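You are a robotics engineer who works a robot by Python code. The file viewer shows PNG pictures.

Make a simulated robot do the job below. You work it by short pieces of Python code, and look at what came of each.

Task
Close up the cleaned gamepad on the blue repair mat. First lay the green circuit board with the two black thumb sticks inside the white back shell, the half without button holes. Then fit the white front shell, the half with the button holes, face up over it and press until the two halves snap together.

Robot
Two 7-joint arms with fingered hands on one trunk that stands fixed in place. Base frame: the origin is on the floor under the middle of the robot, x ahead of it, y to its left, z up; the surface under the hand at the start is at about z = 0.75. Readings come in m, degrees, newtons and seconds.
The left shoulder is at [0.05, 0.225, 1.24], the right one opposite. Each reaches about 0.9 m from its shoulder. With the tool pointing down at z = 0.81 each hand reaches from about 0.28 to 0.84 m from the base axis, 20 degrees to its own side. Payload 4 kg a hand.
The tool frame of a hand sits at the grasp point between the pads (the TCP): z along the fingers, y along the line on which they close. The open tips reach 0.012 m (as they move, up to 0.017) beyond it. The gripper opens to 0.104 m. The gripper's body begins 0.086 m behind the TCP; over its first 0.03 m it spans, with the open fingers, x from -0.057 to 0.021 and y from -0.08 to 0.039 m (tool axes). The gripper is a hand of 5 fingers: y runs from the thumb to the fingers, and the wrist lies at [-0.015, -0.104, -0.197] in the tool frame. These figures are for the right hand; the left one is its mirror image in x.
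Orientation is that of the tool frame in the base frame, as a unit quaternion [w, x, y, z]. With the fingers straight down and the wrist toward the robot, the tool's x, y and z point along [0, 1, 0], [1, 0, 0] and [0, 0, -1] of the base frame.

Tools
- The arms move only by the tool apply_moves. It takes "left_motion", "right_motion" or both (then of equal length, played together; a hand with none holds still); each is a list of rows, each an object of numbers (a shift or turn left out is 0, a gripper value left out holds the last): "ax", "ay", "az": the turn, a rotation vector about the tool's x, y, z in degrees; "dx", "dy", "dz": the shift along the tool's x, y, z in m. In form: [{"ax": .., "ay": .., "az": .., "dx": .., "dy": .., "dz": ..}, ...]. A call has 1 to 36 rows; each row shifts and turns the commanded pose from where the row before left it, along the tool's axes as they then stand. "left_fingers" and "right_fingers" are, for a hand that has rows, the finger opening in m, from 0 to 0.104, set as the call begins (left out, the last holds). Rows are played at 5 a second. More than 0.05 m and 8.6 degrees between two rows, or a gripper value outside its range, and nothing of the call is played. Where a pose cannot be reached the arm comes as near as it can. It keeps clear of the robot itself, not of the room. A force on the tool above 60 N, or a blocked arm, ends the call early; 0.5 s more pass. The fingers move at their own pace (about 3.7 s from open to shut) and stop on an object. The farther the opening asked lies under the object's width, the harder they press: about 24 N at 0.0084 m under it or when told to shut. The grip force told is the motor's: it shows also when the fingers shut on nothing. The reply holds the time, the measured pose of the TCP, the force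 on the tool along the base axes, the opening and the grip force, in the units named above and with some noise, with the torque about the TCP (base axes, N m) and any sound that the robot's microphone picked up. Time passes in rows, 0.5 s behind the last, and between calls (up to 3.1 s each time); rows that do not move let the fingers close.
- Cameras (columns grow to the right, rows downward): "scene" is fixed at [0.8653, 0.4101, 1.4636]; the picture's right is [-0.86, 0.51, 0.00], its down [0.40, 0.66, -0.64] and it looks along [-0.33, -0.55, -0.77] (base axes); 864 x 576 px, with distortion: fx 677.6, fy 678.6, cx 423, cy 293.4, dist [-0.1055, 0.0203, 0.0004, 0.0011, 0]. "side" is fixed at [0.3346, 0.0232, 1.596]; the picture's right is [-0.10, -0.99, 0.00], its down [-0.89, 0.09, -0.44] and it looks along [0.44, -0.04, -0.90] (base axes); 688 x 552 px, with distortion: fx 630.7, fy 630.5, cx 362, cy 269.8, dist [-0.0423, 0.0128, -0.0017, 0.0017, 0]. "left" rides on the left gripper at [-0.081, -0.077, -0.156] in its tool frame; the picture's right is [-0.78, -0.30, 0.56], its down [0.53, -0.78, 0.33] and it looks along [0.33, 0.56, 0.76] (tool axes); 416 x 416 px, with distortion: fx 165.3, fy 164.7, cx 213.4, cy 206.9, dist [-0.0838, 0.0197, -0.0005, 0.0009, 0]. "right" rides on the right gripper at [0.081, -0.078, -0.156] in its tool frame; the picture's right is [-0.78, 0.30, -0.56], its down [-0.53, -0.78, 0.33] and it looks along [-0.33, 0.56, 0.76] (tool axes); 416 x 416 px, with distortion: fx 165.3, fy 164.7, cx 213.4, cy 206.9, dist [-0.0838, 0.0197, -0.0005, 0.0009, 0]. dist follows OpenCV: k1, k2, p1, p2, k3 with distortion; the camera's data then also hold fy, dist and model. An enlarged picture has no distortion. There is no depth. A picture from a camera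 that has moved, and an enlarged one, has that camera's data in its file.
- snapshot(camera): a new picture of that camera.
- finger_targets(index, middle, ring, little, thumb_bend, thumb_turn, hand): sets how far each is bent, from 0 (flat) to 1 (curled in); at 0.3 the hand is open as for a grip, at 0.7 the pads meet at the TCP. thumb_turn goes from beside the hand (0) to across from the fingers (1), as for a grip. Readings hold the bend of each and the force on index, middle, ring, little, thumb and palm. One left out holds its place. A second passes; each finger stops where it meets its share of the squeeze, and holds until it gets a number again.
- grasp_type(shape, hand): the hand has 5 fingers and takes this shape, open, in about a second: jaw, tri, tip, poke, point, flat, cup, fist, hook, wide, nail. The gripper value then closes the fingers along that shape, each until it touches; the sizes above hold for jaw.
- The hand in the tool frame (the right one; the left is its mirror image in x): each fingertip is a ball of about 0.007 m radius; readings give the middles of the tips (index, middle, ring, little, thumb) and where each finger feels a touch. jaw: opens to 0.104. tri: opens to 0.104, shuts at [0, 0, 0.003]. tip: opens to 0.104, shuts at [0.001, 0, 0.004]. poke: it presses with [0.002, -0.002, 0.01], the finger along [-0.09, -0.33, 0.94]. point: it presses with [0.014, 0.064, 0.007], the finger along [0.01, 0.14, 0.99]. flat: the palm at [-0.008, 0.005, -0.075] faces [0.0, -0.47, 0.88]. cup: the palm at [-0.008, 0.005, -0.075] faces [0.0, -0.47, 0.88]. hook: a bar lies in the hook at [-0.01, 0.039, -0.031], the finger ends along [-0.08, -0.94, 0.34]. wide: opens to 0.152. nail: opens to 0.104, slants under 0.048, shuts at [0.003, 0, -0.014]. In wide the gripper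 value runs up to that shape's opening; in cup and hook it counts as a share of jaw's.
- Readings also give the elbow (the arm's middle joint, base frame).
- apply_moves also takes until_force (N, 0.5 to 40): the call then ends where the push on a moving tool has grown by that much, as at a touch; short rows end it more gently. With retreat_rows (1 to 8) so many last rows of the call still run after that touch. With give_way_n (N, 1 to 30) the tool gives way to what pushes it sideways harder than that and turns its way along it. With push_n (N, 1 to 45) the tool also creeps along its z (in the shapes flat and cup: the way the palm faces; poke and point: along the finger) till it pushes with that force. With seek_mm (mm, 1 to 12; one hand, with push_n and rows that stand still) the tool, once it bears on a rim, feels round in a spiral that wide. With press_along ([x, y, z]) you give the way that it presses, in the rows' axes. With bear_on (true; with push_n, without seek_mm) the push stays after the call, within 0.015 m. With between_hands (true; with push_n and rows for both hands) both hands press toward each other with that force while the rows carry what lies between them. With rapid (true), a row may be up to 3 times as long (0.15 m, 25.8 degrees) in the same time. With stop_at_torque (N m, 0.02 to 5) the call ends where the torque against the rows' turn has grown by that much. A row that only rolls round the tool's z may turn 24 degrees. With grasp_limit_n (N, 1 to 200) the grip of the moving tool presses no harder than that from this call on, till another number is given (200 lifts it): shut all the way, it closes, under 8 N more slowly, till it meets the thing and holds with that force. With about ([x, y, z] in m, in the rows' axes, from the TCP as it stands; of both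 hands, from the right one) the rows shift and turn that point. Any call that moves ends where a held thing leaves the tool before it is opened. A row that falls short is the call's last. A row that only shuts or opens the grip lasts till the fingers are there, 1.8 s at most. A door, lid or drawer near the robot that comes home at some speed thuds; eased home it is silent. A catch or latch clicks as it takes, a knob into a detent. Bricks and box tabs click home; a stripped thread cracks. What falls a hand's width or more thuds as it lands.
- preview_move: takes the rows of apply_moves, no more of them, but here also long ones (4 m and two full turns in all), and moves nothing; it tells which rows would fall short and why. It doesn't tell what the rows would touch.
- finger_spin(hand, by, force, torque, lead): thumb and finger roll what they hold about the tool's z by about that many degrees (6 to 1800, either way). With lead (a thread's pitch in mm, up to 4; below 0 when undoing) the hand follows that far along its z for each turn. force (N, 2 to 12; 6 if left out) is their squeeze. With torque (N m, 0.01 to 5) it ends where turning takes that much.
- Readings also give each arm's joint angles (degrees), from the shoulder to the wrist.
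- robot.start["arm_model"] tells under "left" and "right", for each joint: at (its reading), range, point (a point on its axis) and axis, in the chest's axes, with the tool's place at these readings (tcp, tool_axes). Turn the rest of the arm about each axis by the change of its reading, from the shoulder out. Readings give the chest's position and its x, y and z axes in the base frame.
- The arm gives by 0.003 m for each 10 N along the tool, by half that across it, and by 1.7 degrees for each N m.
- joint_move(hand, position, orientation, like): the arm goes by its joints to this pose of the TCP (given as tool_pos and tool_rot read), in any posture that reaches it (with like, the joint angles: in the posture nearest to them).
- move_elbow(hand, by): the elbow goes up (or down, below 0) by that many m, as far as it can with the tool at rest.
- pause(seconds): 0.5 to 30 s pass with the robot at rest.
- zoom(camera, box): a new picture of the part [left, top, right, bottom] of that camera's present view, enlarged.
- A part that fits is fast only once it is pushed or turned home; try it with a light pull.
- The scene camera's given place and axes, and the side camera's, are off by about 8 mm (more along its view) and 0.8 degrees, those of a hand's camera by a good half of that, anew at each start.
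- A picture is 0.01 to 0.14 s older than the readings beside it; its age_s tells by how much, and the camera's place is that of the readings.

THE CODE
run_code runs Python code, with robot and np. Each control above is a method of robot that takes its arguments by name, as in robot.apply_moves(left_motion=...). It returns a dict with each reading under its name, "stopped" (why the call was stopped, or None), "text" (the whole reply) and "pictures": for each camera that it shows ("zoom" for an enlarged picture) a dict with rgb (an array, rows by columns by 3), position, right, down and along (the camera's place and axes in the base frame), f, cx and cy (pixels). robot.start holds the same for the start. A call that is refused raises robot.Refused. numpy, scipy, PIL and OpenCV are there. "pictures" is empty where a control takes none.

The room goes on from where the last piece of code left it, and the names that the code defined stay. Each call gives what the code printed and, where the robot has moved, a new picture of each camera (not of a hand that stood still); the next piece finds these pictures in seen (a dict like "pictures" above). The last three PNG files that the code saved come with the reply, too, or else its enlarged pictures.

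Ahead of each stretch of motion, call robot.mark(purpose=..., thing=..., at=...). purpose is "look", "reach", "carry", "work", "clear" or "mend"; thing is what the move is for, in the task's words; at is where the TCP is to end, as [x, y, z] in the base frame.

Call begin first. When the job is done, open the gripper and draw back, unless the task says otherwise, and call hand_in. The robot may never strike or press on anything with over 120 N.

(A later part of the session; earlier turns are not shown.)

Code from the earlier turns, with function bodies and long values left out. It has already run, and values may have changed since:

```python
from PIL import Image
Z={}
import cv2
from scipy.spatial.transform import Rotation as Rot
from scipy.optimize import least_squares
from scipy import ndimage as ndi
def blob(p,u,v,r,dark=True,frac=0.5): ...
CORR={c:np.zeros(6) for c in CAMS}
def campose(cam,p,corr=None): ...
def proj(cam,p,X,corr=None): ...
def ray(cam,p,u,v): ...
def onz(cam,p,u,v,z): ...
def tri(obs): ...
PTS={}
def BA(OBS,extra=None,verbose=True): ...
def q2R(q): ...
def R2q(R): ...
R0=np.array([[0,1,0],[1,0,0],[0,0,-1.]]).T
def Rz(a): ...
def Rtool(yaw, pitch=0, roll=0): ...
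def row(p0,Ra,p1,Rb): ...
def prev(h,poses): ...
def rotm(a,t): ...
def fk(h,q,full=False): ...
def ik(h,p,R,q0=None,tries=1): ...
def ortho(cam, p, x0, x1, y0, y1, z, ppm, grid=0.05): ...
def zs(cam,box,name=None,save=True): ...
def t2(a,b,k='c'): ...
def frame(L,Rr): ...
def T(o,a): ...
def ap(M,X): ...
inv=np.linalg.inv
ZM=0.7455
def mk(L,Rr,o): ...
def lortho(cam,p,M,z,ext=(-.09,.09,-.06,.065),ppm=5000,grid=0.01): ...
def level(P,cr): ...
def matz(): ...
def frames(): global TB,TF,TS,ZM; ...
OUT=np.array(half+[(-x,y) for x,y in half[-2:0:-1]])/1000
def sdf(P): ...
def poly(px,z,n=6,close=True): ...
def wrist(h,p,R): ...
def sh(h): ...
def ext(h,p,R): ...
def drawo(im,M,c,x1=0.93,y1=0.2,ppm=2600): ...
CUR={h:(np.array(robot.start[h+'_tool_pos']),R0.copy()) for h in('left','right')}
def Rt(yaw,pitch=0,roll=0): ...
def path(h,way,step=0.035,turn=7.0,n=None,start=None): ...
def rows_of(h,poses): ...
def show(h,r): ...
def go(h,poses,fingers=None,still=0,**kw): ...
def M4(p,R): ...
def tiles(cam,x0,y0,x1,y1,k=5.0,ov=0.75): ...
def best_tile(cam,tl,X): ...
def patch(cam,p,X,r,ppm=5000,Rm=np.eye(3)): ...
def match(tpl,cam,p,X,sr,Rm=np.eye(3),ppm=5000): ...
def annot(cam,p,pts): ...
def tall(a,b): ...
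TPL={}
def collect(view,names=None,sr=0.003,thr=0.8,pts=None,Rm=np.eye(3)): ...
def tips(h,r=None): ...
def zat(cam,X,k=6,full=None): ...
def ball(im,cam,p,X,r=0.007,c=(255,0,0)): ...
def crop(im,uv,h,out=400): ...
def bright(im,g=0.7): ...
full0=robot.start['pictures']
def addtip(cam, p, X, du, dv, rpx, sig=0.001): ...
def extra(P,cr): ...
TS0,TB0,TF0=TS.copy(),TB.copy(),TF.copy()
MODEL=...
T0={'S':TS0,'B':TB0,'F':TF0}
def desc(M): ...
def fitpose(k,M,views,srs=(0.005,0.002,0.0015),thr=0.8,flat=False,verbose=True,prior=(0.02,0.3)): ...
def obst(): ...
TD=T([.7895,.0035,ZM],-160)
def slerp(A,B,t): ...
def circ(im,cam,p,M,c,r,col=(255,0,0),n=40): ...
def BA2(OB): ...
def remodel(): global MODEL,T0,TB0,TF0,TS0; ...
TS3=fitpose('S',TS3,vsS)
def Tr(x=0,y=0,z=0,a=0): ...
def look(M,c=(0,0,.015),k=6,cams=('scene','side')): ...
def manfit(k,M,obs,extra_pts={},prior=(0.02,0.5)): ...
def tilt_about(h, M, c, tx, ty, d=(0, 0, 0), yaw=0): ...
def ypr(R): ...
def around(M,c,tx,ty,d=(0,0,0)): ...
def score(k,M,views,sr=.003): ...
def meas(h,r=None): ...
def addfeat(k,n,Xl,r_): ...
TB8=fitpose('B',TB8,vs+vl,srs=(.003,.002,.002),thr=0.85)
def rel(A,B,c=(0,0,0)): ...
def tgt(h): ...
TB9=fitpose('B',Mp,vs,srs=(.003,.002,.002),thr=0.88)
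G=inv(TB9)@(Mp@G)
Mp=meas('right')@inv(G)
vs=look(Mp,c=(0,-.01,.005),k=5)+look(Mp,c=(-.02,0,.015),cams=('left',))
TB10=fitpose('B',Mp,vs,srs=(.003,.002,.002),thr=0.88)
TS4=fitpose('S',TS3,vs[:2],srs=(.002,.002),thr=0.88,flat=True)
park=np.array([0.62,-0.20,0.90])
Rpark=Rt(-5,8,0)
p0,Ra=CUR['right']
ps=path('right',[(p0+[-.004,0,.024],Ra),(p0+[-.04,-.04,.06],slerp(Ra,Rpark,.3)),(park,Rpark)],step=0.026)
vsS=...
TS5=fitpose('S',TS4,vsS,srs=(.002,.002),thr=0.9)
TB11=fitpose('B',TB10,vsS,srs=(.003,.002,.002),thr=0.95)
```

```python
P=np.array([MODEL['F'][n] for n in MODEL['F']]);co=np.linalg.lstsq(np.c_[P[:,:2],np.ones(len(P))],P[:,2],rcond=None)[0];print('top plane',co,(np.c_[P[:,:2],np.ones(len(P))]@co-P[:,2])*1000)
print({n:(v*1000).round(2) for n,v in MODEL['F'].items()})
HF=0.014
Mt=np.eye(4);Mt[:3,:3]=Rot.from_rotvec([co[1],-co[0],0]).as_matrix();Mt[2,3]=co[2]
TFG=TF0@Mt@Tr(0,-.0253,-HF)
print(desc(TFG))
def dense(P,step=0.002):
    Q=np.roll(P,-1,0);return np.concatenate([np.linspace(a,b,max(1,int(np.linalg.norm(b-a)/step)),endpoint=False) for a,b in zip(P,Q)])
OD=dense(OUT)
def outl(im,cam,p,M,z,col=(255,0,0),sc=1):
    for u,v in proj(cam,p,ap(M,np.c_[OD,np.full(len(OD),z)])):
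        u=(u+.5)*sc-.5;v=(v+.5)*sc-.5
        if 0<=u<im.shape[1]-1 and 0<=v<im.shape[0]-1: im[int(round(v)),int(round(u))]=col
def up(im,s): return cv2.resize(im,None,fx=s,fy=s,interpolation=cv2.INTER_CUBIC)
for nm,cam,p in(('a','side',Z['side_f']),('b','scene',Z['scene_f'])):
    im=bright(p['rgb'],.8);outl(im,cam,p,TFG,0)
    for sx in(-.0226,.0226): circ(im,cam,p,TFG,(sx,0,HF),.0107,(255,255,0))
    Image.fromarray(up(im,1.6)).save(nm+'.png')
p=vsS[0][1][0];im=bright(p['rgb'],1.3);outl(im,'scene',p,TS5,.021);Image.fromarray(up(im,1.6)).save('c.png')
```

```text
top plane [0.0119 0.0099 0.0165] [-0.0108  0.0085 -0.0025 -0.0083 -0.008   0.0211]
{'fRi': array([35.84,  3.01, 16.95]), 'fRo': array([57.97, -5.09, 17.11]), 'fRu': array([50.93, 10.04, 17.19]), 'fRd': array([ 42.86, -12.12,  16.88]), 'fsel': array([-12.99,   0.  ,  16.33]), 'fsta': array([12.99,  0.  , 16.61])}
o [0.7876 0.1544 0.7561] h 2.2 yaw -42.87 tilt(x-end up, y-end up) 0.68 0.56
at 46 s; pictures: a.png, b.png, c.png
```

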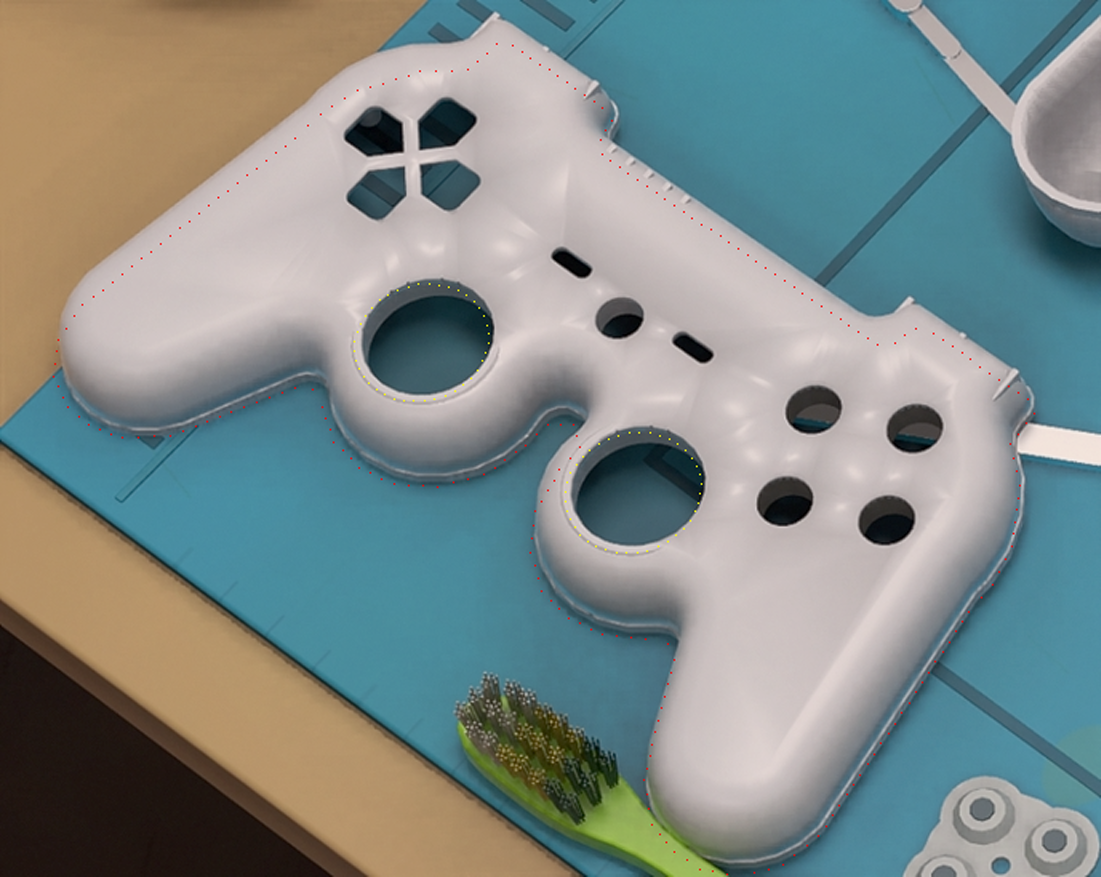

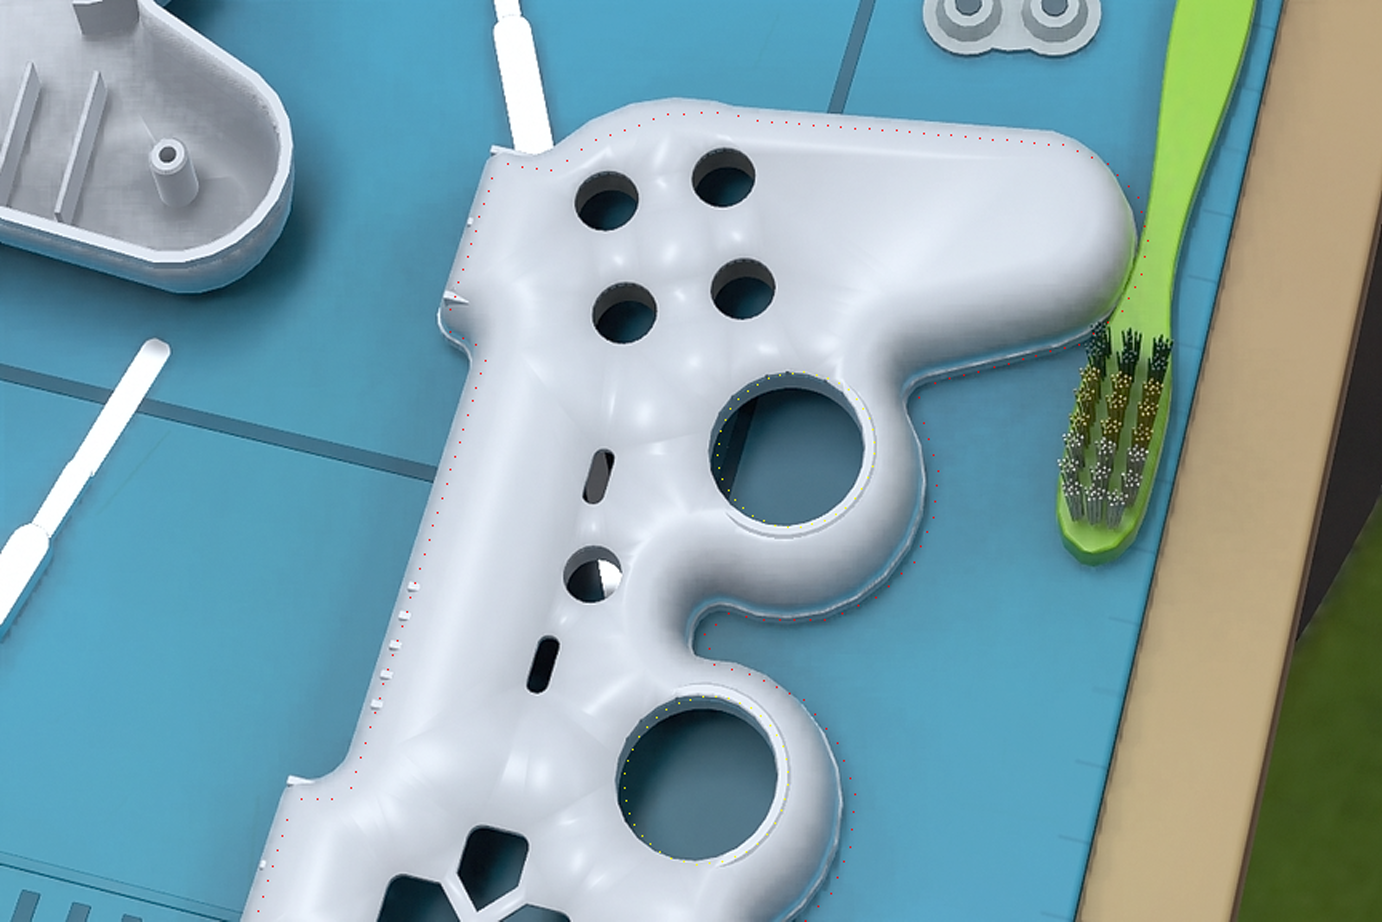

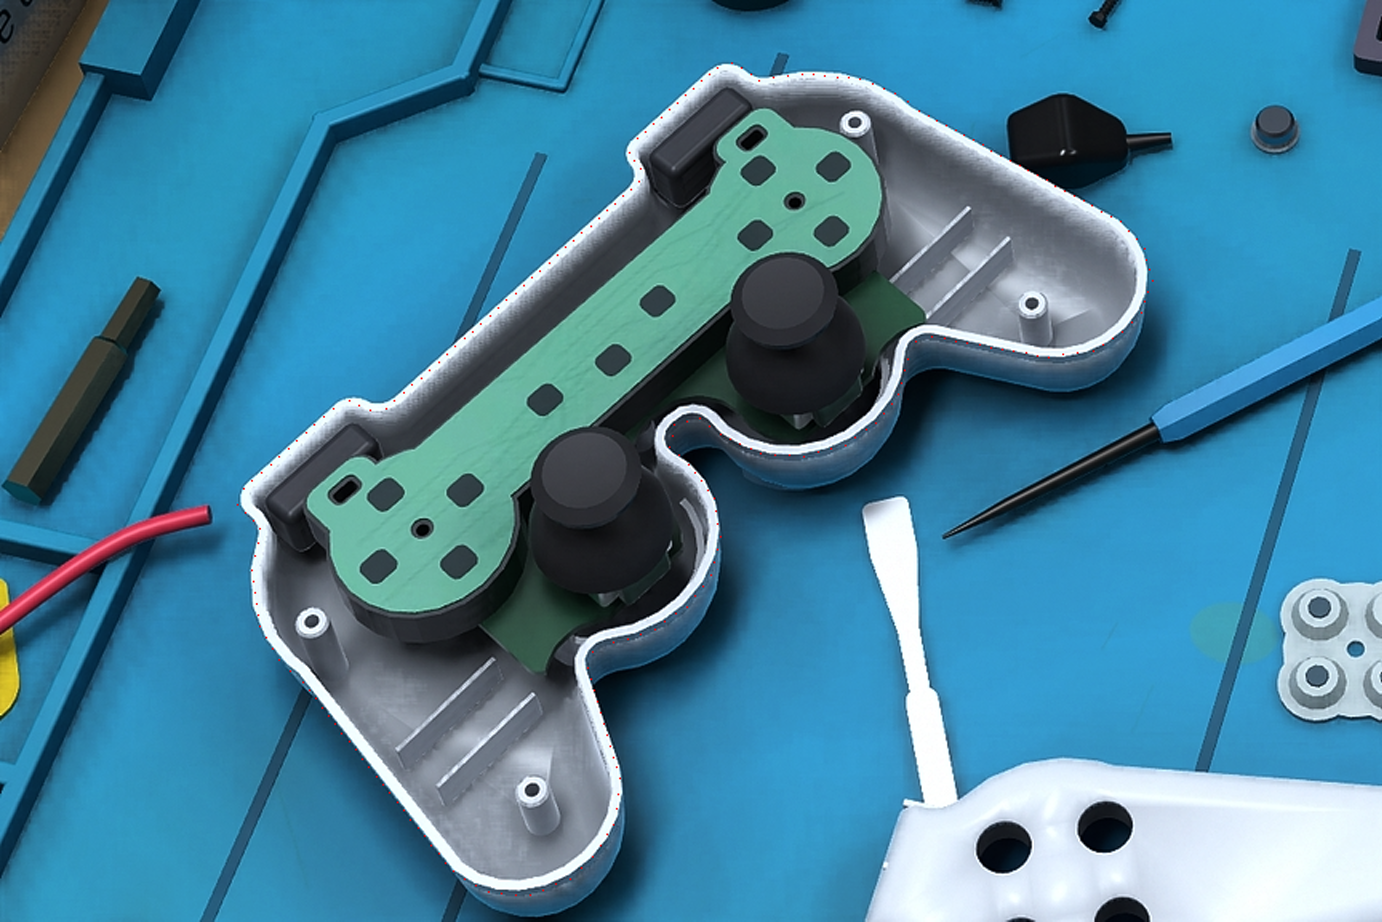

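```python
from scipy.interpolate import splprep,splev
tck,_=splprep(np.vstack([OUT,OUT[:1]]).T,s=0,per=1,k=1)
N=240;OL=np.array(splev(np.arange(N)/N,tck)).T;OL=ndi.gaussian_filter1d(OL,0.6,axis=0,mode='wrap')
tg=np.roll(OL,-1,0)-np.roll(OL,1,0);NL=np.stack([-tg[:,1],tg[:,0]],1);NL/=np.linalg.norm(NL,axis=1)[:,None]
print(NL[0],OL[5],OL[-5])
def edges(cam,p,M,z,side,rng=0.003,lim=0.05):
    t,_=campose(cam,p);tl=ap(inv(M),t);img=p['rgb'].astype(np.float32);out=[]
    s=np.linspace(-rng,rng,61)
    for i in range(N):
        v=(tl[:2]-OL[i])/(tl[2]-z);k=v@NL[i]
        if side*k<-lim: continue
        uv=proj(cam,p,ap(M,np.c_[OL[i]+s[:,None]*NL[i],np.full(61,z)]))
        if uv.min()<2 or uv[:,0].max()>img.shape[1]-3 or uv[:,1].max()>img.shape[0]-3: continue
        c=cv2.remap(img,uv[None,:,0].astype(np.float32),uv[None,:,1].astype(np.float32),cv2.INTER_LINEAR)[0]
        b=(c[:,2]-c[:,0])/(c[:,2]+c[:,0]+5)
        if b[-8:].mean()-b[:8].mean()<0.22 or abs(b[:8].mean())>0.12 or c[:8].mean()<70: continue
        g=-np.gradient(ndi.gaussian_filter1d(c[:,0],1.5));j=g.argmax()
        if 3<j<57: out.append((i,s[j],k))
    return out
A=[];y=[];mi=lambda i:min(i,N-i);nh=N//2+1
for cam,p,M in(('side',Z['side_s'],TS0),('scene',Z['scene_s'],TS0),('left',Z['left_s'],TS0),('scene',vsS[0][1][0],TS5),('side',vsS[1][1][0],TS5)):
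    for i,s_,k in edges(cam,p,M,.021,-1):
        a=np.zeros(nh+5);a[mi(i)]=1;a[nh]=-k;A.append(a);y.append(s_)
nb=len(y)
for cam,p in(('side',Z['side_f']),('scene',Z['scene_f']),('left',Z['left_f'])):
    for i,s_,k in edges(cam,p,TFG,0,1):
        a=np.zeros(nh+5);a[mi(i)]=1;a[nh+1:nh+3]=NL[i];a[nh+3]=-k;a[nh+4]=(OL[i,0]*NL[i,1]-OL[i,1]*NL[i,0]);A.append(a);y.append(s_)
A=np.array(A);y=np.array(y)
s=least_squares(lambda x:np.r_[(A@x-y)/2e-4,x[:nh]/2e-3],np.zeros(nh+5),loss='soft_l1',x_scale=1e-3)
print(nb,len(y)-nb,'rim dz, F dx dy dz (mm), yaw(mrad)',s.x[nh:]*1000,'res',np.median(np.abs(A@s.x-y))*1000,np.sqrt(np.diag(np.linalg.inv(s.jac.T@s.jac)))[nh:]*1000)
xs_=s.x
for nm,a,b in(('L',(428/1.6,337/1.6),(698/1.6,778/1.6)),('R',(638/1.6,486/1.6),(786/1.6,449/1.6))): print(nm,ap(inv(TFG),t2(a,b,'f'))*1000)
```

```text
[-0.  1.] [0.0111 0.048 ] [-0.0111  0.048 ]
644 93 rim dz, F dx dy dz (mm), yaw(mrad) [ 0.6901 -0.399   1.31    0.581  -3.4384] res 0.058552646451613066 [0.0474 0.0744 0.0891 0.1973 1.1426]
L [-22.519   1.268  13.547]
R [22.3932  1.3696 13.5181]
at 46 s; pictures: none, as the robot has not moved
```

```python
RIM=0.0217;HF=0.0137
TFG=TFG@Tr(0,.0013,.0003)
MODEL['F']={n:ap(inv(TFG),PTS[n]) for n in['fRi','fRo','fRu','fRd','fsel','fsta']};T0['F']=TFG.copy()
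addfeat('F','fps',[0,.021,HF],0.0055);addfeat('F','fx',[-.0469,.023,HF],0.0045)
addfeat('F','fxd',[-.0469,.0148,HF],0.006);addfeat('F','fxu',[-.0469,.0312,HF],0.006);addfeat('F','fxl',[-.0551,.023,HF],0.006)
th=np.radians(23);ci=np.array([.0226,0])-.024*np.array([np.cos(np.radians(40)),np.sin(np.radians(40))])
u=np.array([np.cos(th),np.sin(th)])
L=next(l for l in np.arange(.06,.1,.0002) if sdf(ci+l*u)>0.005);cm=ci+L/2*u;print(ci,ci+L*u,L,cm)
Rf=Rt(-42.87+90+23,1,-27)
cf=ap(TFG,[*cm,0]);cf[2]=ZM+0.0085;pf=cf-Rf@[0,0,.0035];print(pf,ext('left',pf,Rf))
GF=inv(TFG)@M4(pf,Rf);E=TS5@Tr(0,0,RIM)@GF;print(E[:3,3],ypr(E[:3,:3]),ext('left',E[:3,3],E[:3,:3]))
hov=pf+np.array([-.007,.002,.028])
ps=path('left',[(pf+np.array([-.04,.02,.085]),slerp(R0,Rf,.8)),(hov,Rf)],step=0.03,turn=7)
ps2=path('left',[(pf+[0,0,.05],Rf),(E[:3,3]+[0,0,.03],E[:3,:3]),(E[:3,3],E[:3,:3])],start=(pf,Rf),n=12)
pv=prev('left',ps+[(pf,Rf)]+ps2)['text'].split('\n')[0];print(len(ps),pv)
if pv.startswith('every'):
    robot.mark(purpose='reach',thing='white front shell',at=[float(x) for x in pf])
    r=robot.grasp_type(shape='tip',hand='left')
    r=go('left',ps,fingers=0.076)
```

```text
[ 0.0042 -0.0154] [0.0788 0.0162] 0.08099999999999988 [0.0415 0.0004]
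[0.7591 0.1233 0.7654] 0.6739396866967187
[ 0.7517 -0.0091  0.7841] [ 43.    1.8 -26.8] 0.6656555192149799
14 every row is in reach
t 49.9 stopped: None | pos [0.7523 0.1261 0.7934] err mm [ 0.2  0.8 -0. ] rot err [-0.06 -0.18  0.08]
  F [0.0, -0.1, -0.1] T [-0.01, -0.01, -0.01] w 0.0762 grip 0.0 ff [0.0, 0.0, 0.2, 0.0, 0.1, 0.1]
  tips [[0.0001, 0.045, 0.0037], [0.0093, -0.0047, -0.0476], [0.0252, -0.0068, -0.0547], [0.0373, -0.0078, -0.0605], [-0.0001, -0.0452, 0.0031]] q [49.1, -2.8, -40.2, 38.6, -17.2, -67.3, 118.2]
   left joints allow a turn about the tool's z of : [150.0, -20.0]
at 50 s; pictures: scene, left, side
```

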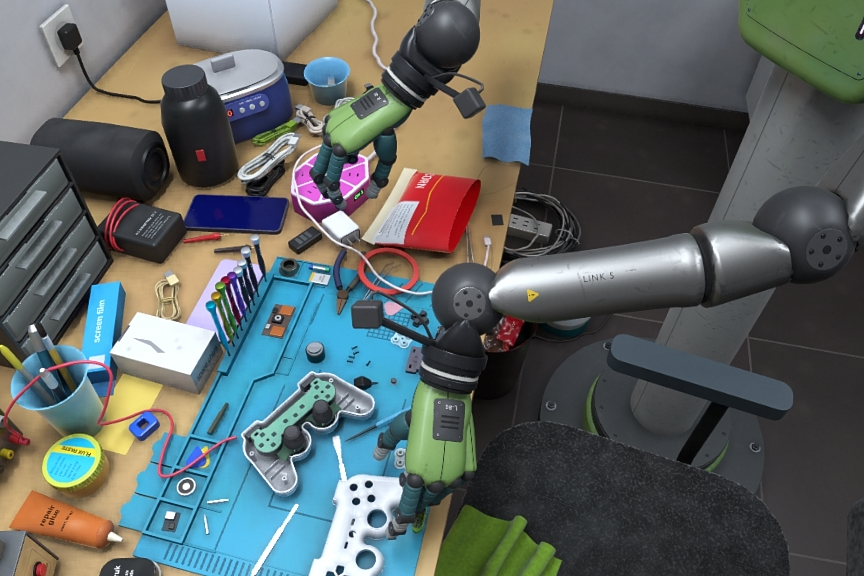

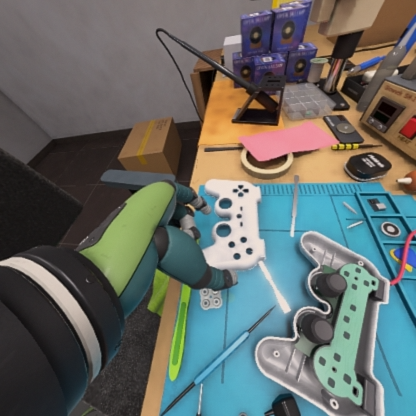

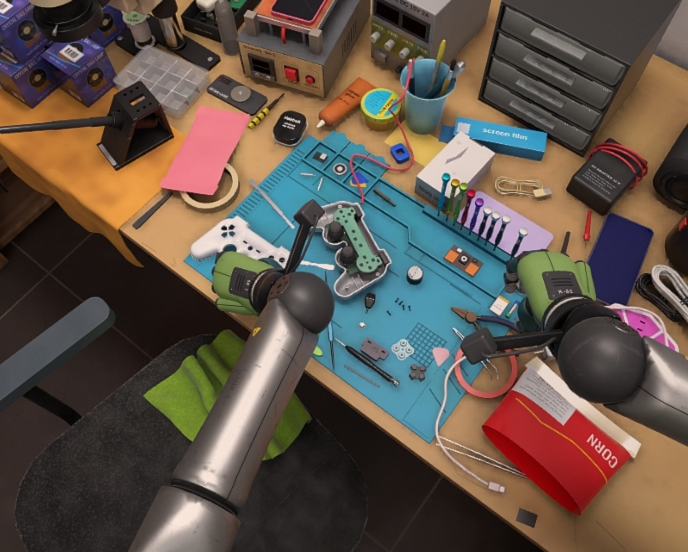

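```python
fullL=seen['left']
def world(TSx=None,TBx=None,TFx=None):
    W={n:PTS[n] for n in('sil1','sil2','lend1','lend3','cam','ring','cap')}
    for k,M in(('S',TSx),('B',TBx),('F',TFx)):
        if M is not None: W.update({n:ap(M,X) for n,X in MODEL[k].items()})
    return W
def pnp(cam,tl,parts,srs=(.005,.002),thr=0.92,static=True):
    for sr in srs:
        obs=[]
        items=[(n,PTS[n],np.eye(3)) for n in('sil1','lend1','lend3','cam','ring')] if static else []
        for k,M in parts.items(): items+=[(n,ap(M,X),M[:3,:3]@T0[k][:3,:3].T) for n,X in MODEL[k].items()]
        for n,X,Rm in items:
            p=best_tile(cam,tl,X)
            if p is None: continue
            uv,sc,d=match(TPL[n][0],cam,p,X,sr,Rm)
            if sc>thr: obs.append((p,n,X,uv))
        c0=CORR[cam].copy()
        s=least_squares(lambda x:np.concatenate([(proj(cam,p,X,c0+x)-uv)/.4 for p,n,X,uv in obs]+[x/np.array([.003]*3+[.01]*3)]),np.zeros(6),loss='soft_l1',x_scale=1e-3)
        CORR[cam]=c0+s.x
        print(cam,len(obs),'d',(s.x[:3]*1000).round(2),np.degrees(s.x[3:]).round(2),'med res',np.median([np.linalg.norm(proj(cam,p,X)-uv) for p,n,X,uv in obs]).round(2))
tlL=[zat('left',X,4,fullL) for X in(ap(TFG,[0,.01,.014]),ap(TB11,[-.02,0,.014]),ap(TB11,[.03,-.01,.014]),PTS['sil1'],PTS['ring'])]
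pnp('left',tlL,{'F':TFG,'B':TB11,'S':TS5})
tp=tips('left');ims=[];fullR=robot.snapshot(camera='right')['pictures']['right']
for cam,X,h,fl in(('scene',tp[0],100,full0['scene']),('scene',tp[4],100,full0['scene']),('right',tp[4],40,fullR),('left',tp[0],70,fullL),('left',tp[4],90,fullL),('right',tp[0],40,fullR)):
    p=zat(cam,X,6,fl);im=bright(p['rgb'])
    for Y in tp[[0,4]]: ball(im,cam,p,Y)
    ims.append(crop(im,proj(cam,p,X),h))
Image.fromarray(np.vstack([np.hstack(ims[i:i+3]) for i in(0,3)])).save('tips.png')
```

```text
left 32 d [-2.67 -1.12 -0.54] [-0.26  0.25  0.16] med res 0.2
left 33 d [0.01 0.01 0.  ] [0. 0. 0.] med res 0.18
at 50 s; pictures: tips.png
```

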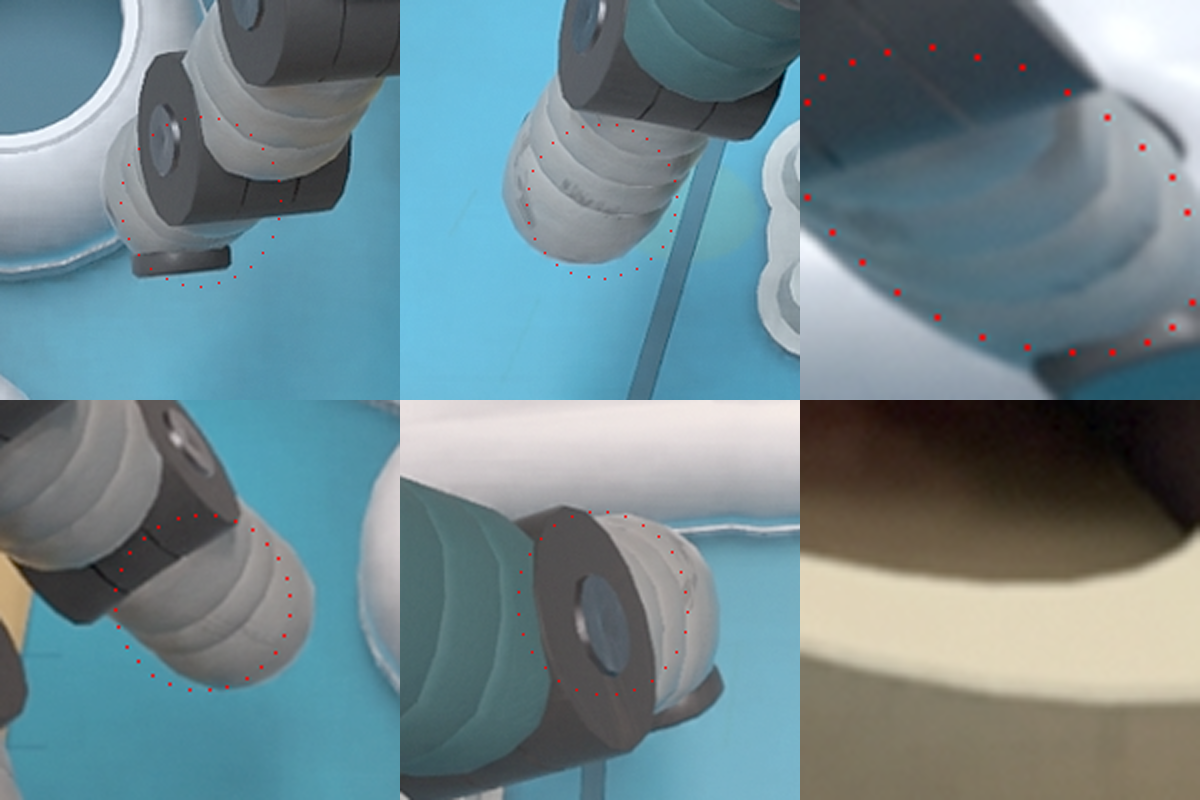

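```python
OFFL=np.array([.0011,-.002,.0007])
pfc=pf-OFFL+[0,0,.0005]
r=go('left',path('left',[(pfc,Rf)],n=6),until_force=3)
fullL=robot.snapshot(camera='left')['pictures']['left']
a=zat('scene',ap(TFG,[.03,0,.005]),6,full0['scene']);b=zat('left',ap(TFG,[.035,0,.005]),3.5,fullL)
Image.fromarray(bright(a['rgb'])).save('a.png');Image.fromarray(up(bright(b['rgb']),1.8)).save('b.png')
TF1=fitpose('F',TFG,[('scene',[a]),('side',[zat('side',ap(TFG,[0,.01,.01]),5.5,full0['side'])])],srs=(.003,.002),thr=.9);print(rel(TFG,TF1))
print([(ap(inv(TFG),X+OFFL)*1000).round(1) for X in tips('left')[[0,4]]])
```

```text
t 51.5 stopped: None | pos [0.7581 0.1254 0.7664] err mm [0.1 0.1 1.2] rot err [-0.04 -0.19 -0.03]
  F [-0.1, 0.5, 1.4] T [-0.07, 0.03, -0.03] w 0.0762 grip 0.1 ff [0.0, 0.0, 0.1, 0.0, 1.3, 0.0]
  tips [[0.0001, 0.045, 0.0037], [0.0093, -0.0047, -0.0476], [0.0252, -0.0068, -0.0547], [0.0373, -0.0078, -0.0605], [-0.0001, -0.0452, 0.0031]] q [53.9, -4.5, -52.0, 25.8, -8.7, -60.3, 125.1]
   left_touch : [None, None, None, None, [0.0054, -0.0512, 0.0112]]
   left joints allow a turn about the tool's z of : [130.0, 0.0]
sc:fRi(0.98,0.0) sc:fRo(0.98,0.1) sc:fRu(0.98,0.1) sc:fRd(0.98,0.1) sc:fsel(0.99,0.3) sc:fsta(0.97,0.3) si:fRi(1.00,0.0) si:fRu(1.00,0.1) si:fsel(1.00,0.2) si:fsta(1.00,0.2) si:fps(1.00,0.1) si:fx(1.00,0.1) si:fxd(1.00,0.1) si:fxu(1.00,0.1) si:fxl(1.00,0.0)
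F o [0.7886 0.1535 0.7562] h 2.4 yaw -42.84 tilt(x-end up, y-end up) 0.67 0.67 sd [0.07 0.07 0.16] [0.25 0.3  0.04]
at [-0.    0.04 -0.12] mm yaw 0.03 tilt -0.02 0.10
[array([  0. , -17.1,   8.4]), array([83.1, 18. ,  6. ])]
at 52 s; pictures: scene, left, side, a.png, b.png
```

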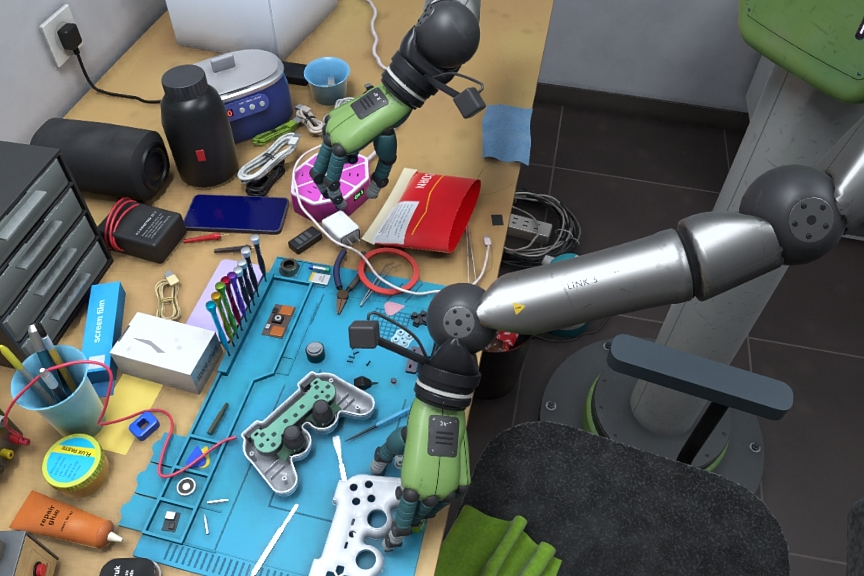

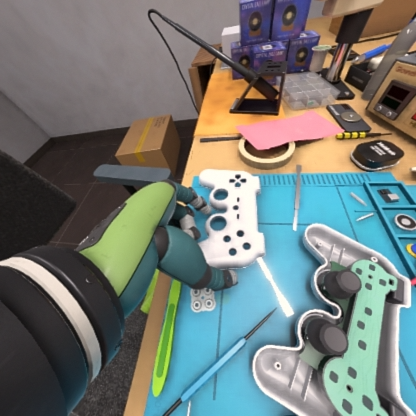

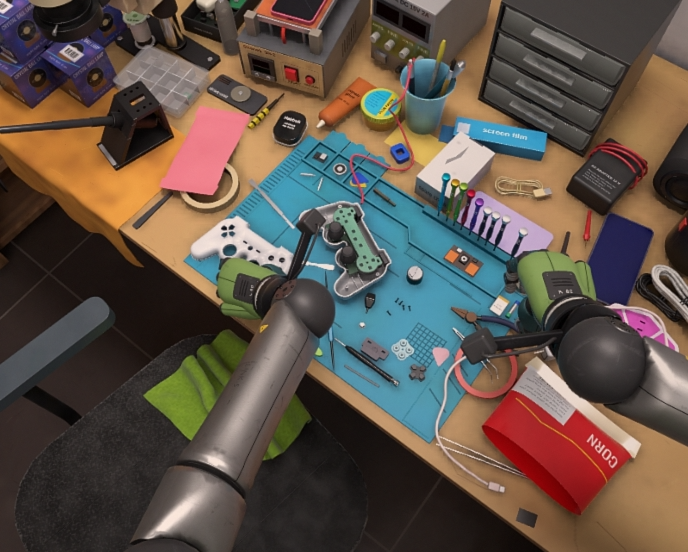

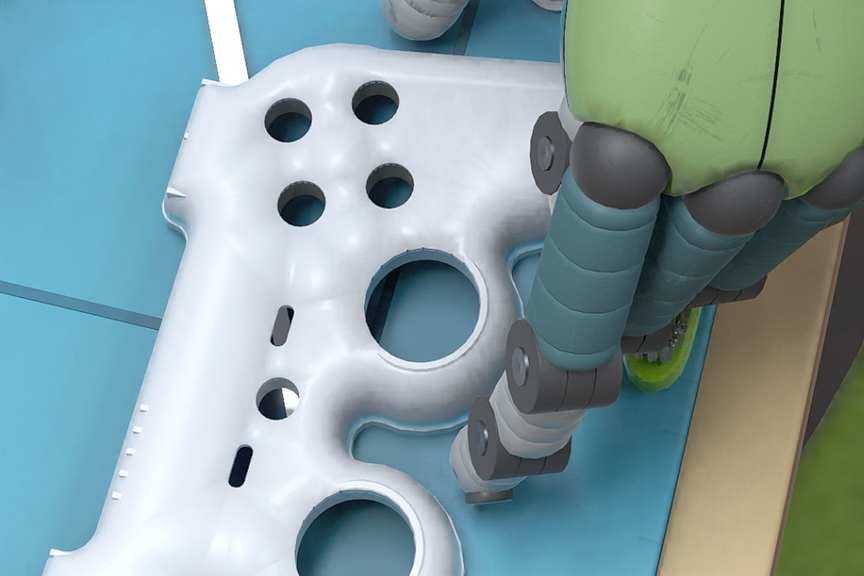

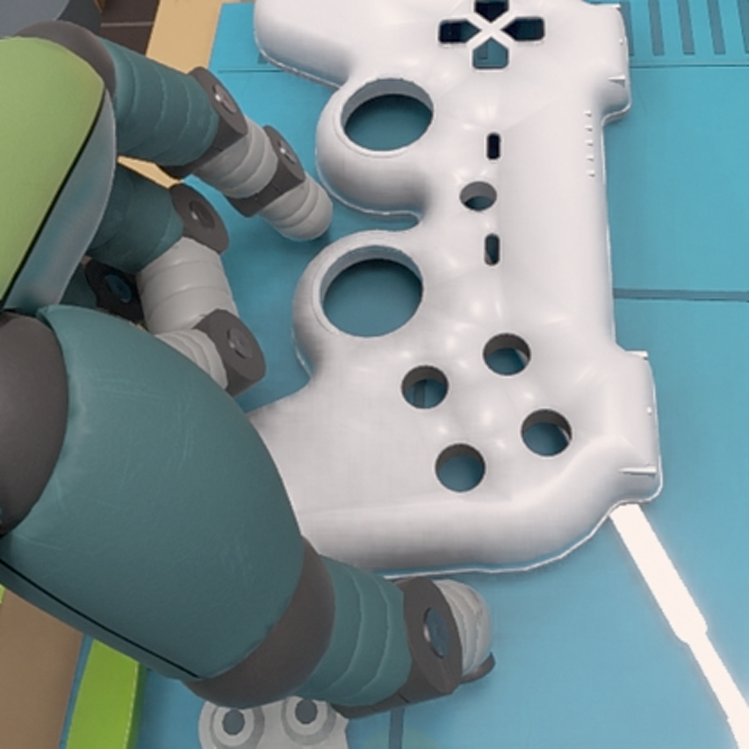

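```python
Rf2=Rt(70.13-0.7,-0.3,-28)
pth=pfc+Rf@[0,-.045,.003]+[0,0,.0008]
r=go('left',path('left',[(pth-Rf2@[0,-.045,.003],Rf2)],n=2),fingers=0.0,still=5,grasp_limit_n=14)
def lookF(M,cams=('scene','side','left')):
    out=[]
    for cam in cams:
        if cam in('scene','side'): out.append((cam,[zat(cam,ap(M,[0,.01,.005]),4.6,full0[cam])]))
        else: out.append((cam,[zat(cam,ap(M,[.01,.01,.01]),3.3,robot.snapshot(camera=cam)['pictures'][cam])]))
    return out
vs=lookF(TFG)
TF1=fitpose('F',TFG,vs[:2],srs=(.004,.002,.002),thr=.92);print(rel(TFG,TF1))
print([(ap(inv(TF1),X+OFFL)*1000).round(1) for X in tips('left')[[0,4]]])
Image.fromarray(up(bright(vs[2][1][0]['rgb']),1.8)).save('b.png')
```

```text
t 53.4 stopped: None | pos [0.7579 0.1252 0.7661] err mm [-0.6 -0.   1.1] rot err [ 0.13  0.05 -0.13]
  F [-0.1, 0.5, -0.2] T [0.04, 0.02, -0.01] w 0.0599 grip 14.1 ff [11.2, 0.0, 0.1, 0.1, 12.3, 0.1]
  tips [[0.0005, 0.0358, 0.0041], [0.0093, -0.0035, -0.056], [0.0247, -0.0055, -0.0637], [0.0361, -0.0086, -0.0693], [0.0002, -0.0392, 0.0029]] q [54.1, -2.1, -57.1, 28.9, -3.0, -60.3, 125.9]
   left_mean force : [-0.02, -0.11, -0.32]
   left_touch : [[-0.0015, 0.0316, 0.005], None, None, None, [-0.0015, -0.0335, 0.0042]]
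   right_mean force : [-0.1, 0.23, 0.01]
   left joints allow a turn about the tool's z of : [130.0, -10.0]
sc:fRi(0.98,0.0) sc:fRo(0.98,0.1) sc:fRu(0.98,0.0) sc:fRd(0.98,0.1) sc:fsel(0.99,0.1) sc:fsta(0.96,0.2) si:fRi(0.99,0.1) si:fRu(0.99,0.1) si:fsel(1.00,0.0) si:fsta(1.00,0.0) si:fps(1.00,0.0) si:fx(1.00,0.0) si:fxd(0.99,0.0) si:fxu(1.00,0.0) si:fxl(1.00,0.0)
F o [0.7898 0.1518 0.7563] h 2.5 yaw -44.10 tilt(x-end up, y-end up) 0.14 1.42 sd [0.09 0.09 0.2 ] [0.32 0.37 0.04]
at [ 0.42  2.   -0.09] mm yaw -1.23 tilt -0.53 0.84
[array([  8.5, -14.9,   6.9]), array([77.5, 14.7,  7.4])]
at 53 s; pictures: scene, left, side, b.png
```

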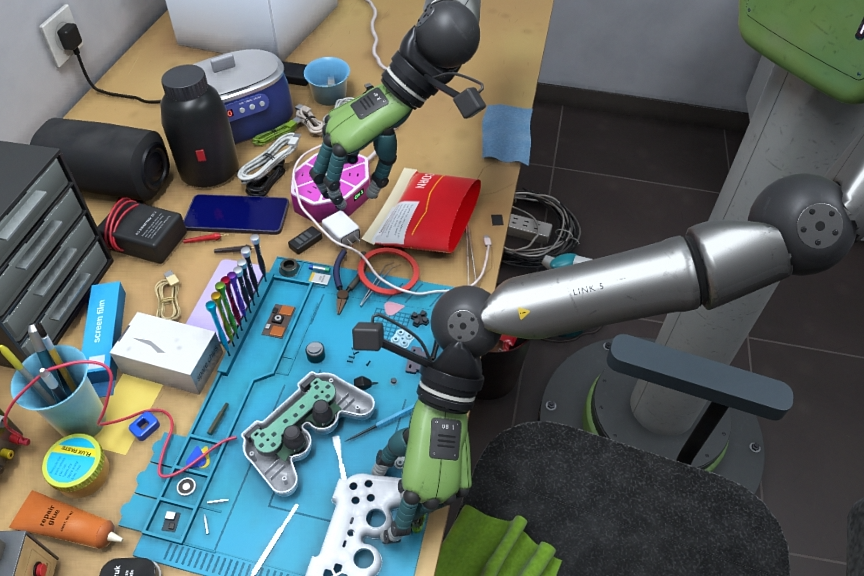

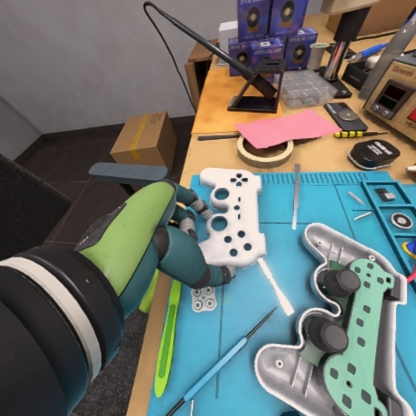

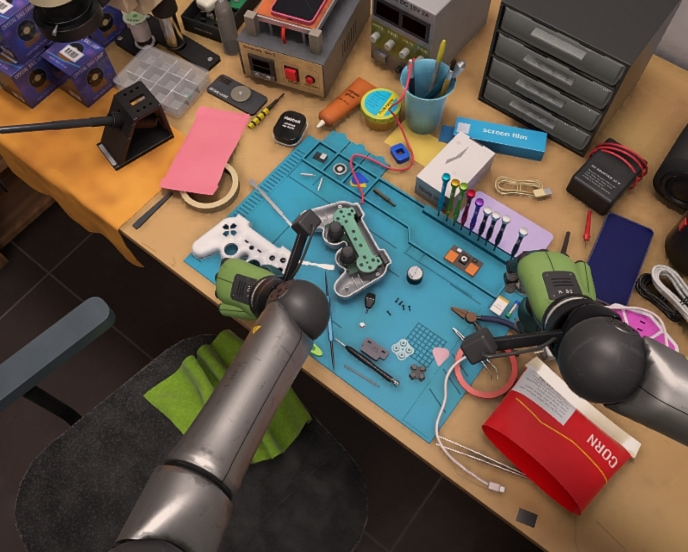

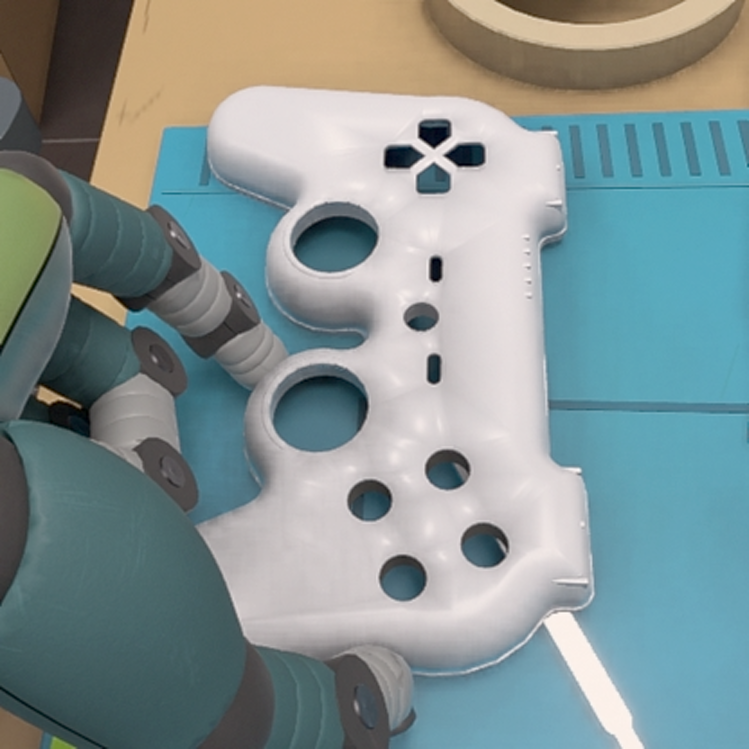

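```python
GF=inv(TF1)@meas('left');E=TS5@Tr(0,0,RIM)@GF
robot.mark(purpose='carry',thing='white front shell',at=[float(x) for x in E[:3,3]])
p0,Ra=CUR['left']
r=go('left',path('left',[(p0+[0,0,.014],Ra)],n=4))
Mp=meas('left')@inv(GF)
vs=lookF(Mp)
TF2=fitpose('F',Mp,vs[:2],srs=(.005,.003,.002),thr=.92);print('slip',rel(Mp,TF2,(.042,0,.007)))
Image.fromarray(up(bright(vs[2][1][0]['rgb']),1.8)).save('b.png')
```

```text
t 54.5 stopped: None | pos [0.7569 0.1247 0.7796] err mm [-1.6 -0.5  0.6] rot err [ 0.15  0.16 -0.14]
  F [0.5, 0.1, -0.2] T [0.02, 0.01, 0.02] w 0.0599 grip 13.7 ff [11.0, 0.0, 0.0, 0.1, 12.3, 0.0]
  tips [[0.0005, 0.0358, 0.0041], [0.0086, -0.0018, -0.0597], [0.0248, -0.0053, -0.0659], [0.0375, -0.0063, -0.0717], [0.0002, -0.0392, 0.0029]] q [53.7, -0.4, -56.6, 33.8, -2.6, -63.4, 124.8]
   left_touch : [[-0.0023, 0.0322, 0.0048], None, None, None, [0.0004, -0.0334, 0.0044]]
   left joints allow a turn about the tool's z of : [130.0, -10.0]
sc:fRi(0.98,0.1) sc:fRo(0.97,0.1) sc:fRu(0.98,0.2) sc:fRd(0.97,0.1) sc:fsel(0.99,0.2) sc:fsta(0.96,0.1) sc:fps(0.94,0.6) sc:fx(0.95,0.2) sc:fxu(0.99,0.7) si:fRi(0.98,0.1) si:fRu(0.96,0.2) si:fsel(1.00,0.1) si:fsta(1.00,0.1) si:fps(1.00,0.1) si:fx(0.98,0.1) si:fxd(0.99,0.2) si:fxu(0.98,0.1) si:fxl(0.98,0.1)
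F o [0.7893 0.1514 0.7688] h 14.9 yaw -44.21 tilt(x-end up, y-end up) 0.95 -0.42 sd [0.08 0.08 0.2 ] [0.31 0.34 0.04]
slip at [41.49  0.48  6.56] mm yaw -0.08 tilt 0.75 -1.74
at 55 s; pictures: scene, left, side, b.png
```

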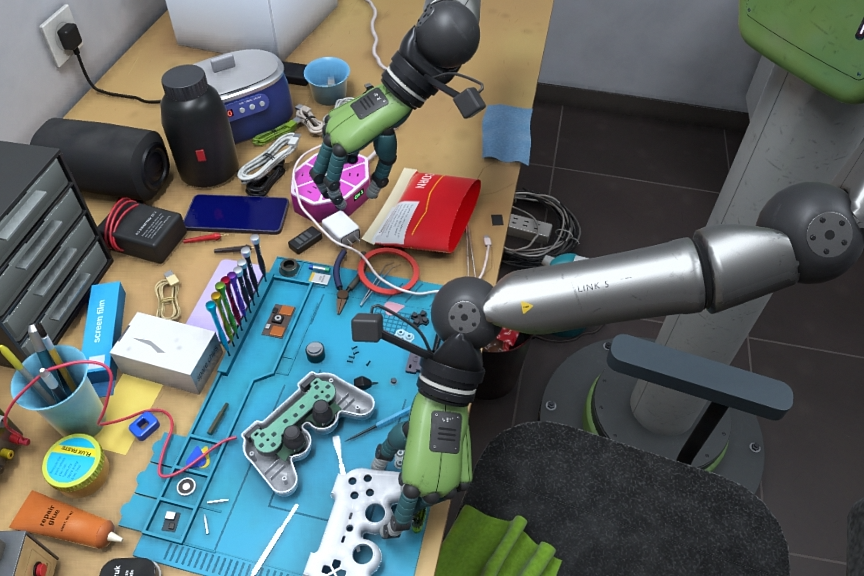

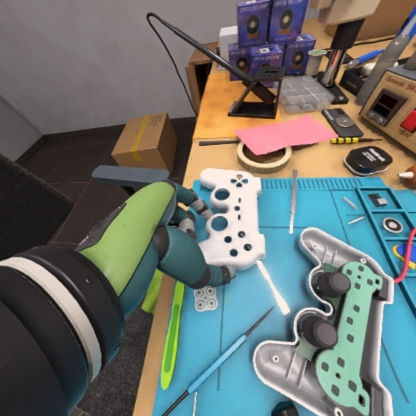

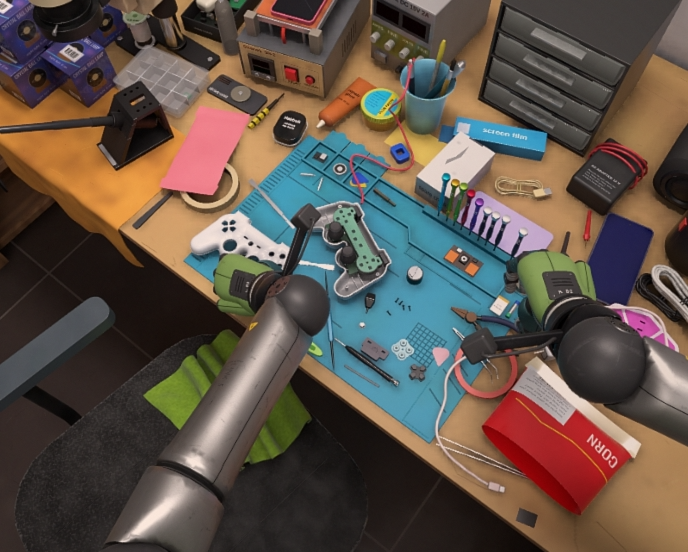

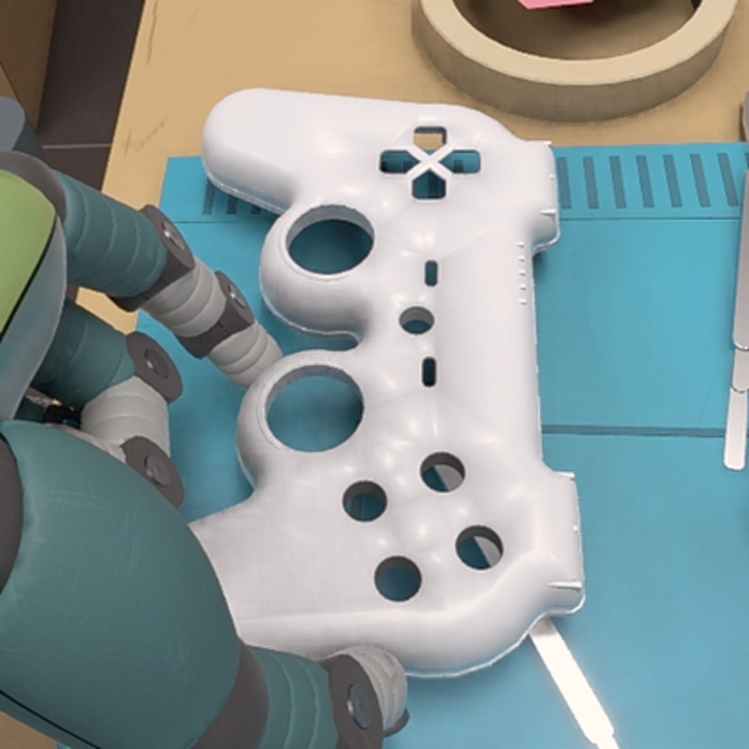

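```python
GF=inv(TF2)@meas('left')
def tgtF(h,dx=0,dy=0,a=0,M=None):
    E=(TS5 if M is None else M)@Tr(dx,dy,h,a)@GF;return E[:3,3],E[:3,:3]
p0,Ra=CUR['left'];pe,Re=tgtF(.056)
pm=p0+(pe-p0)*.15;pm[2]=pe[2]-.002
ps=path('left',[(pm,slerp(Ra,Re,.15)),(pe+(p0-pe)*np.array([.02,.02,0]),Re),tgtF(.042)],step=0.012,turn=5)
print([(ap(inv(TS5)@M4(p,R)@inv(GF),[0,0,0])*1000).round().tolist() for p,R in ps])
r=go('left',ps)
Mp=meas('left')@inv(GF)
vs=lookF(Mp,('scene','side','left','right'))
TF3=fitpose('F',Mp,vs[:2],srs=(.005,.003,.002),thr=.9);print('slip',rel(Mp,TF3,(.042,0,.007)));print('to shell',rel(TS5,TF3))
def sheet(vs):
    Image.fromarray(vs[0][1][0]['rgb']).save('a.png');Image.fromarray(vs[1][1][0]['rgb']).save('b.png')
    if len(vs)>2: Image.fromarray(np.hstack([up(v[1][0]['rgb'],1.6) for v in vs[2:]])).save('c.png')
sheet(vs)
```

```text
[[-49.0, -137.0, 20.0], [-48.0, -135.0, 28.0], [-47.0, -132.0, 37.0], [-46.0, -127.0, 45.0], [-44.0, -123.0, 52.0], [-42.0, -117.0, 54.0], [-39.0, -108.0, 54.0], [-35.0, -96.0, 54.0], [-31.0, -83.0, 55.0], [-25.0, -69.0, 55.0], [-20.0, -54.0, 55.0], [-15.0, -40.0, 56.0], [-10.0, -28.0, 56.0], [-6.0, -18.0, 56.0], [-4.0, -10.0, 56.0], [-2.0, -4.0, 56.0], [-1.0, -2.0, 55.0], [-0.0, -1.0, 48.0], [0.0, 0.0, 42.0]]
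t 58.8 stopped: None | pos [ 0.7506 -0.0046  0.8067] err mm [-0.2  0.9  0.8] rot err [ 0.14 -0.11 -0.15]
  F [0.1, 0.4, -0.7] T [-0.04, 0.01, 0.01] w 0.0599 grip 13.5 ff [11.0, 0.0, 0.0, 0.0, 12.5, 0.1]
  tips [[0.0005, 0.0358, 0.0041], [0.0086, -0.0018, -0.0597], [0.0251, -0.0042, -0.0655], [0.0375, -0.0063, -0.0717], [0.0002, -0.0392, 0.0029]] q [56.5, -1.9, -68.8, 40.6, 8.3, -54.2, 112.2]
   left_touch : [[-0.0013, 0.031, 0.0048], None, None, None, [-0.0001, -0.0344, 0.0045]]
   left joints allow a turn about the tool's z of : [100.0, -20.0]
sc:fRi(0.98,0.1) sc:fRu(0.91,0.2) sc:fRd(0.98,0.2) sc:fsel(0.99,0.3) sc:fsta(0.99,0.3) sc:fps(0.96,0.2) sc:fx(0.96,0.2) sc:fxd(0.98,0.4) sc:fxu(0.97,0.6) sc:fxl(0.98,0.2) si:fRi(0.99,0.2) si:fsel(1.00,0.1) si:fsta(0.99,0.2) si:fps(0.99,0.1) si:fxd(0.96,0.3) si:fxu(0.91,0.3) si:fxl(0.96,0.2)
F o [0.7915 0.0059 0.7969] h 43.1 yaw -70.05 tilt(x-end up, y-end up) -0.02 -0.42 sd [0.04 0.1  0.18] [0.38 0.17 0.05]
slip at [41.84 -0.57  7.27] mm yaw 0.12 tilt 0.14 -0.42
to shell at [-0.26 -1.5  43.04] mm yaw -0.02 tilt -0.01 -0.51
at 59 s; pictures: scene, left, side, a.png, b.png, c.png
```

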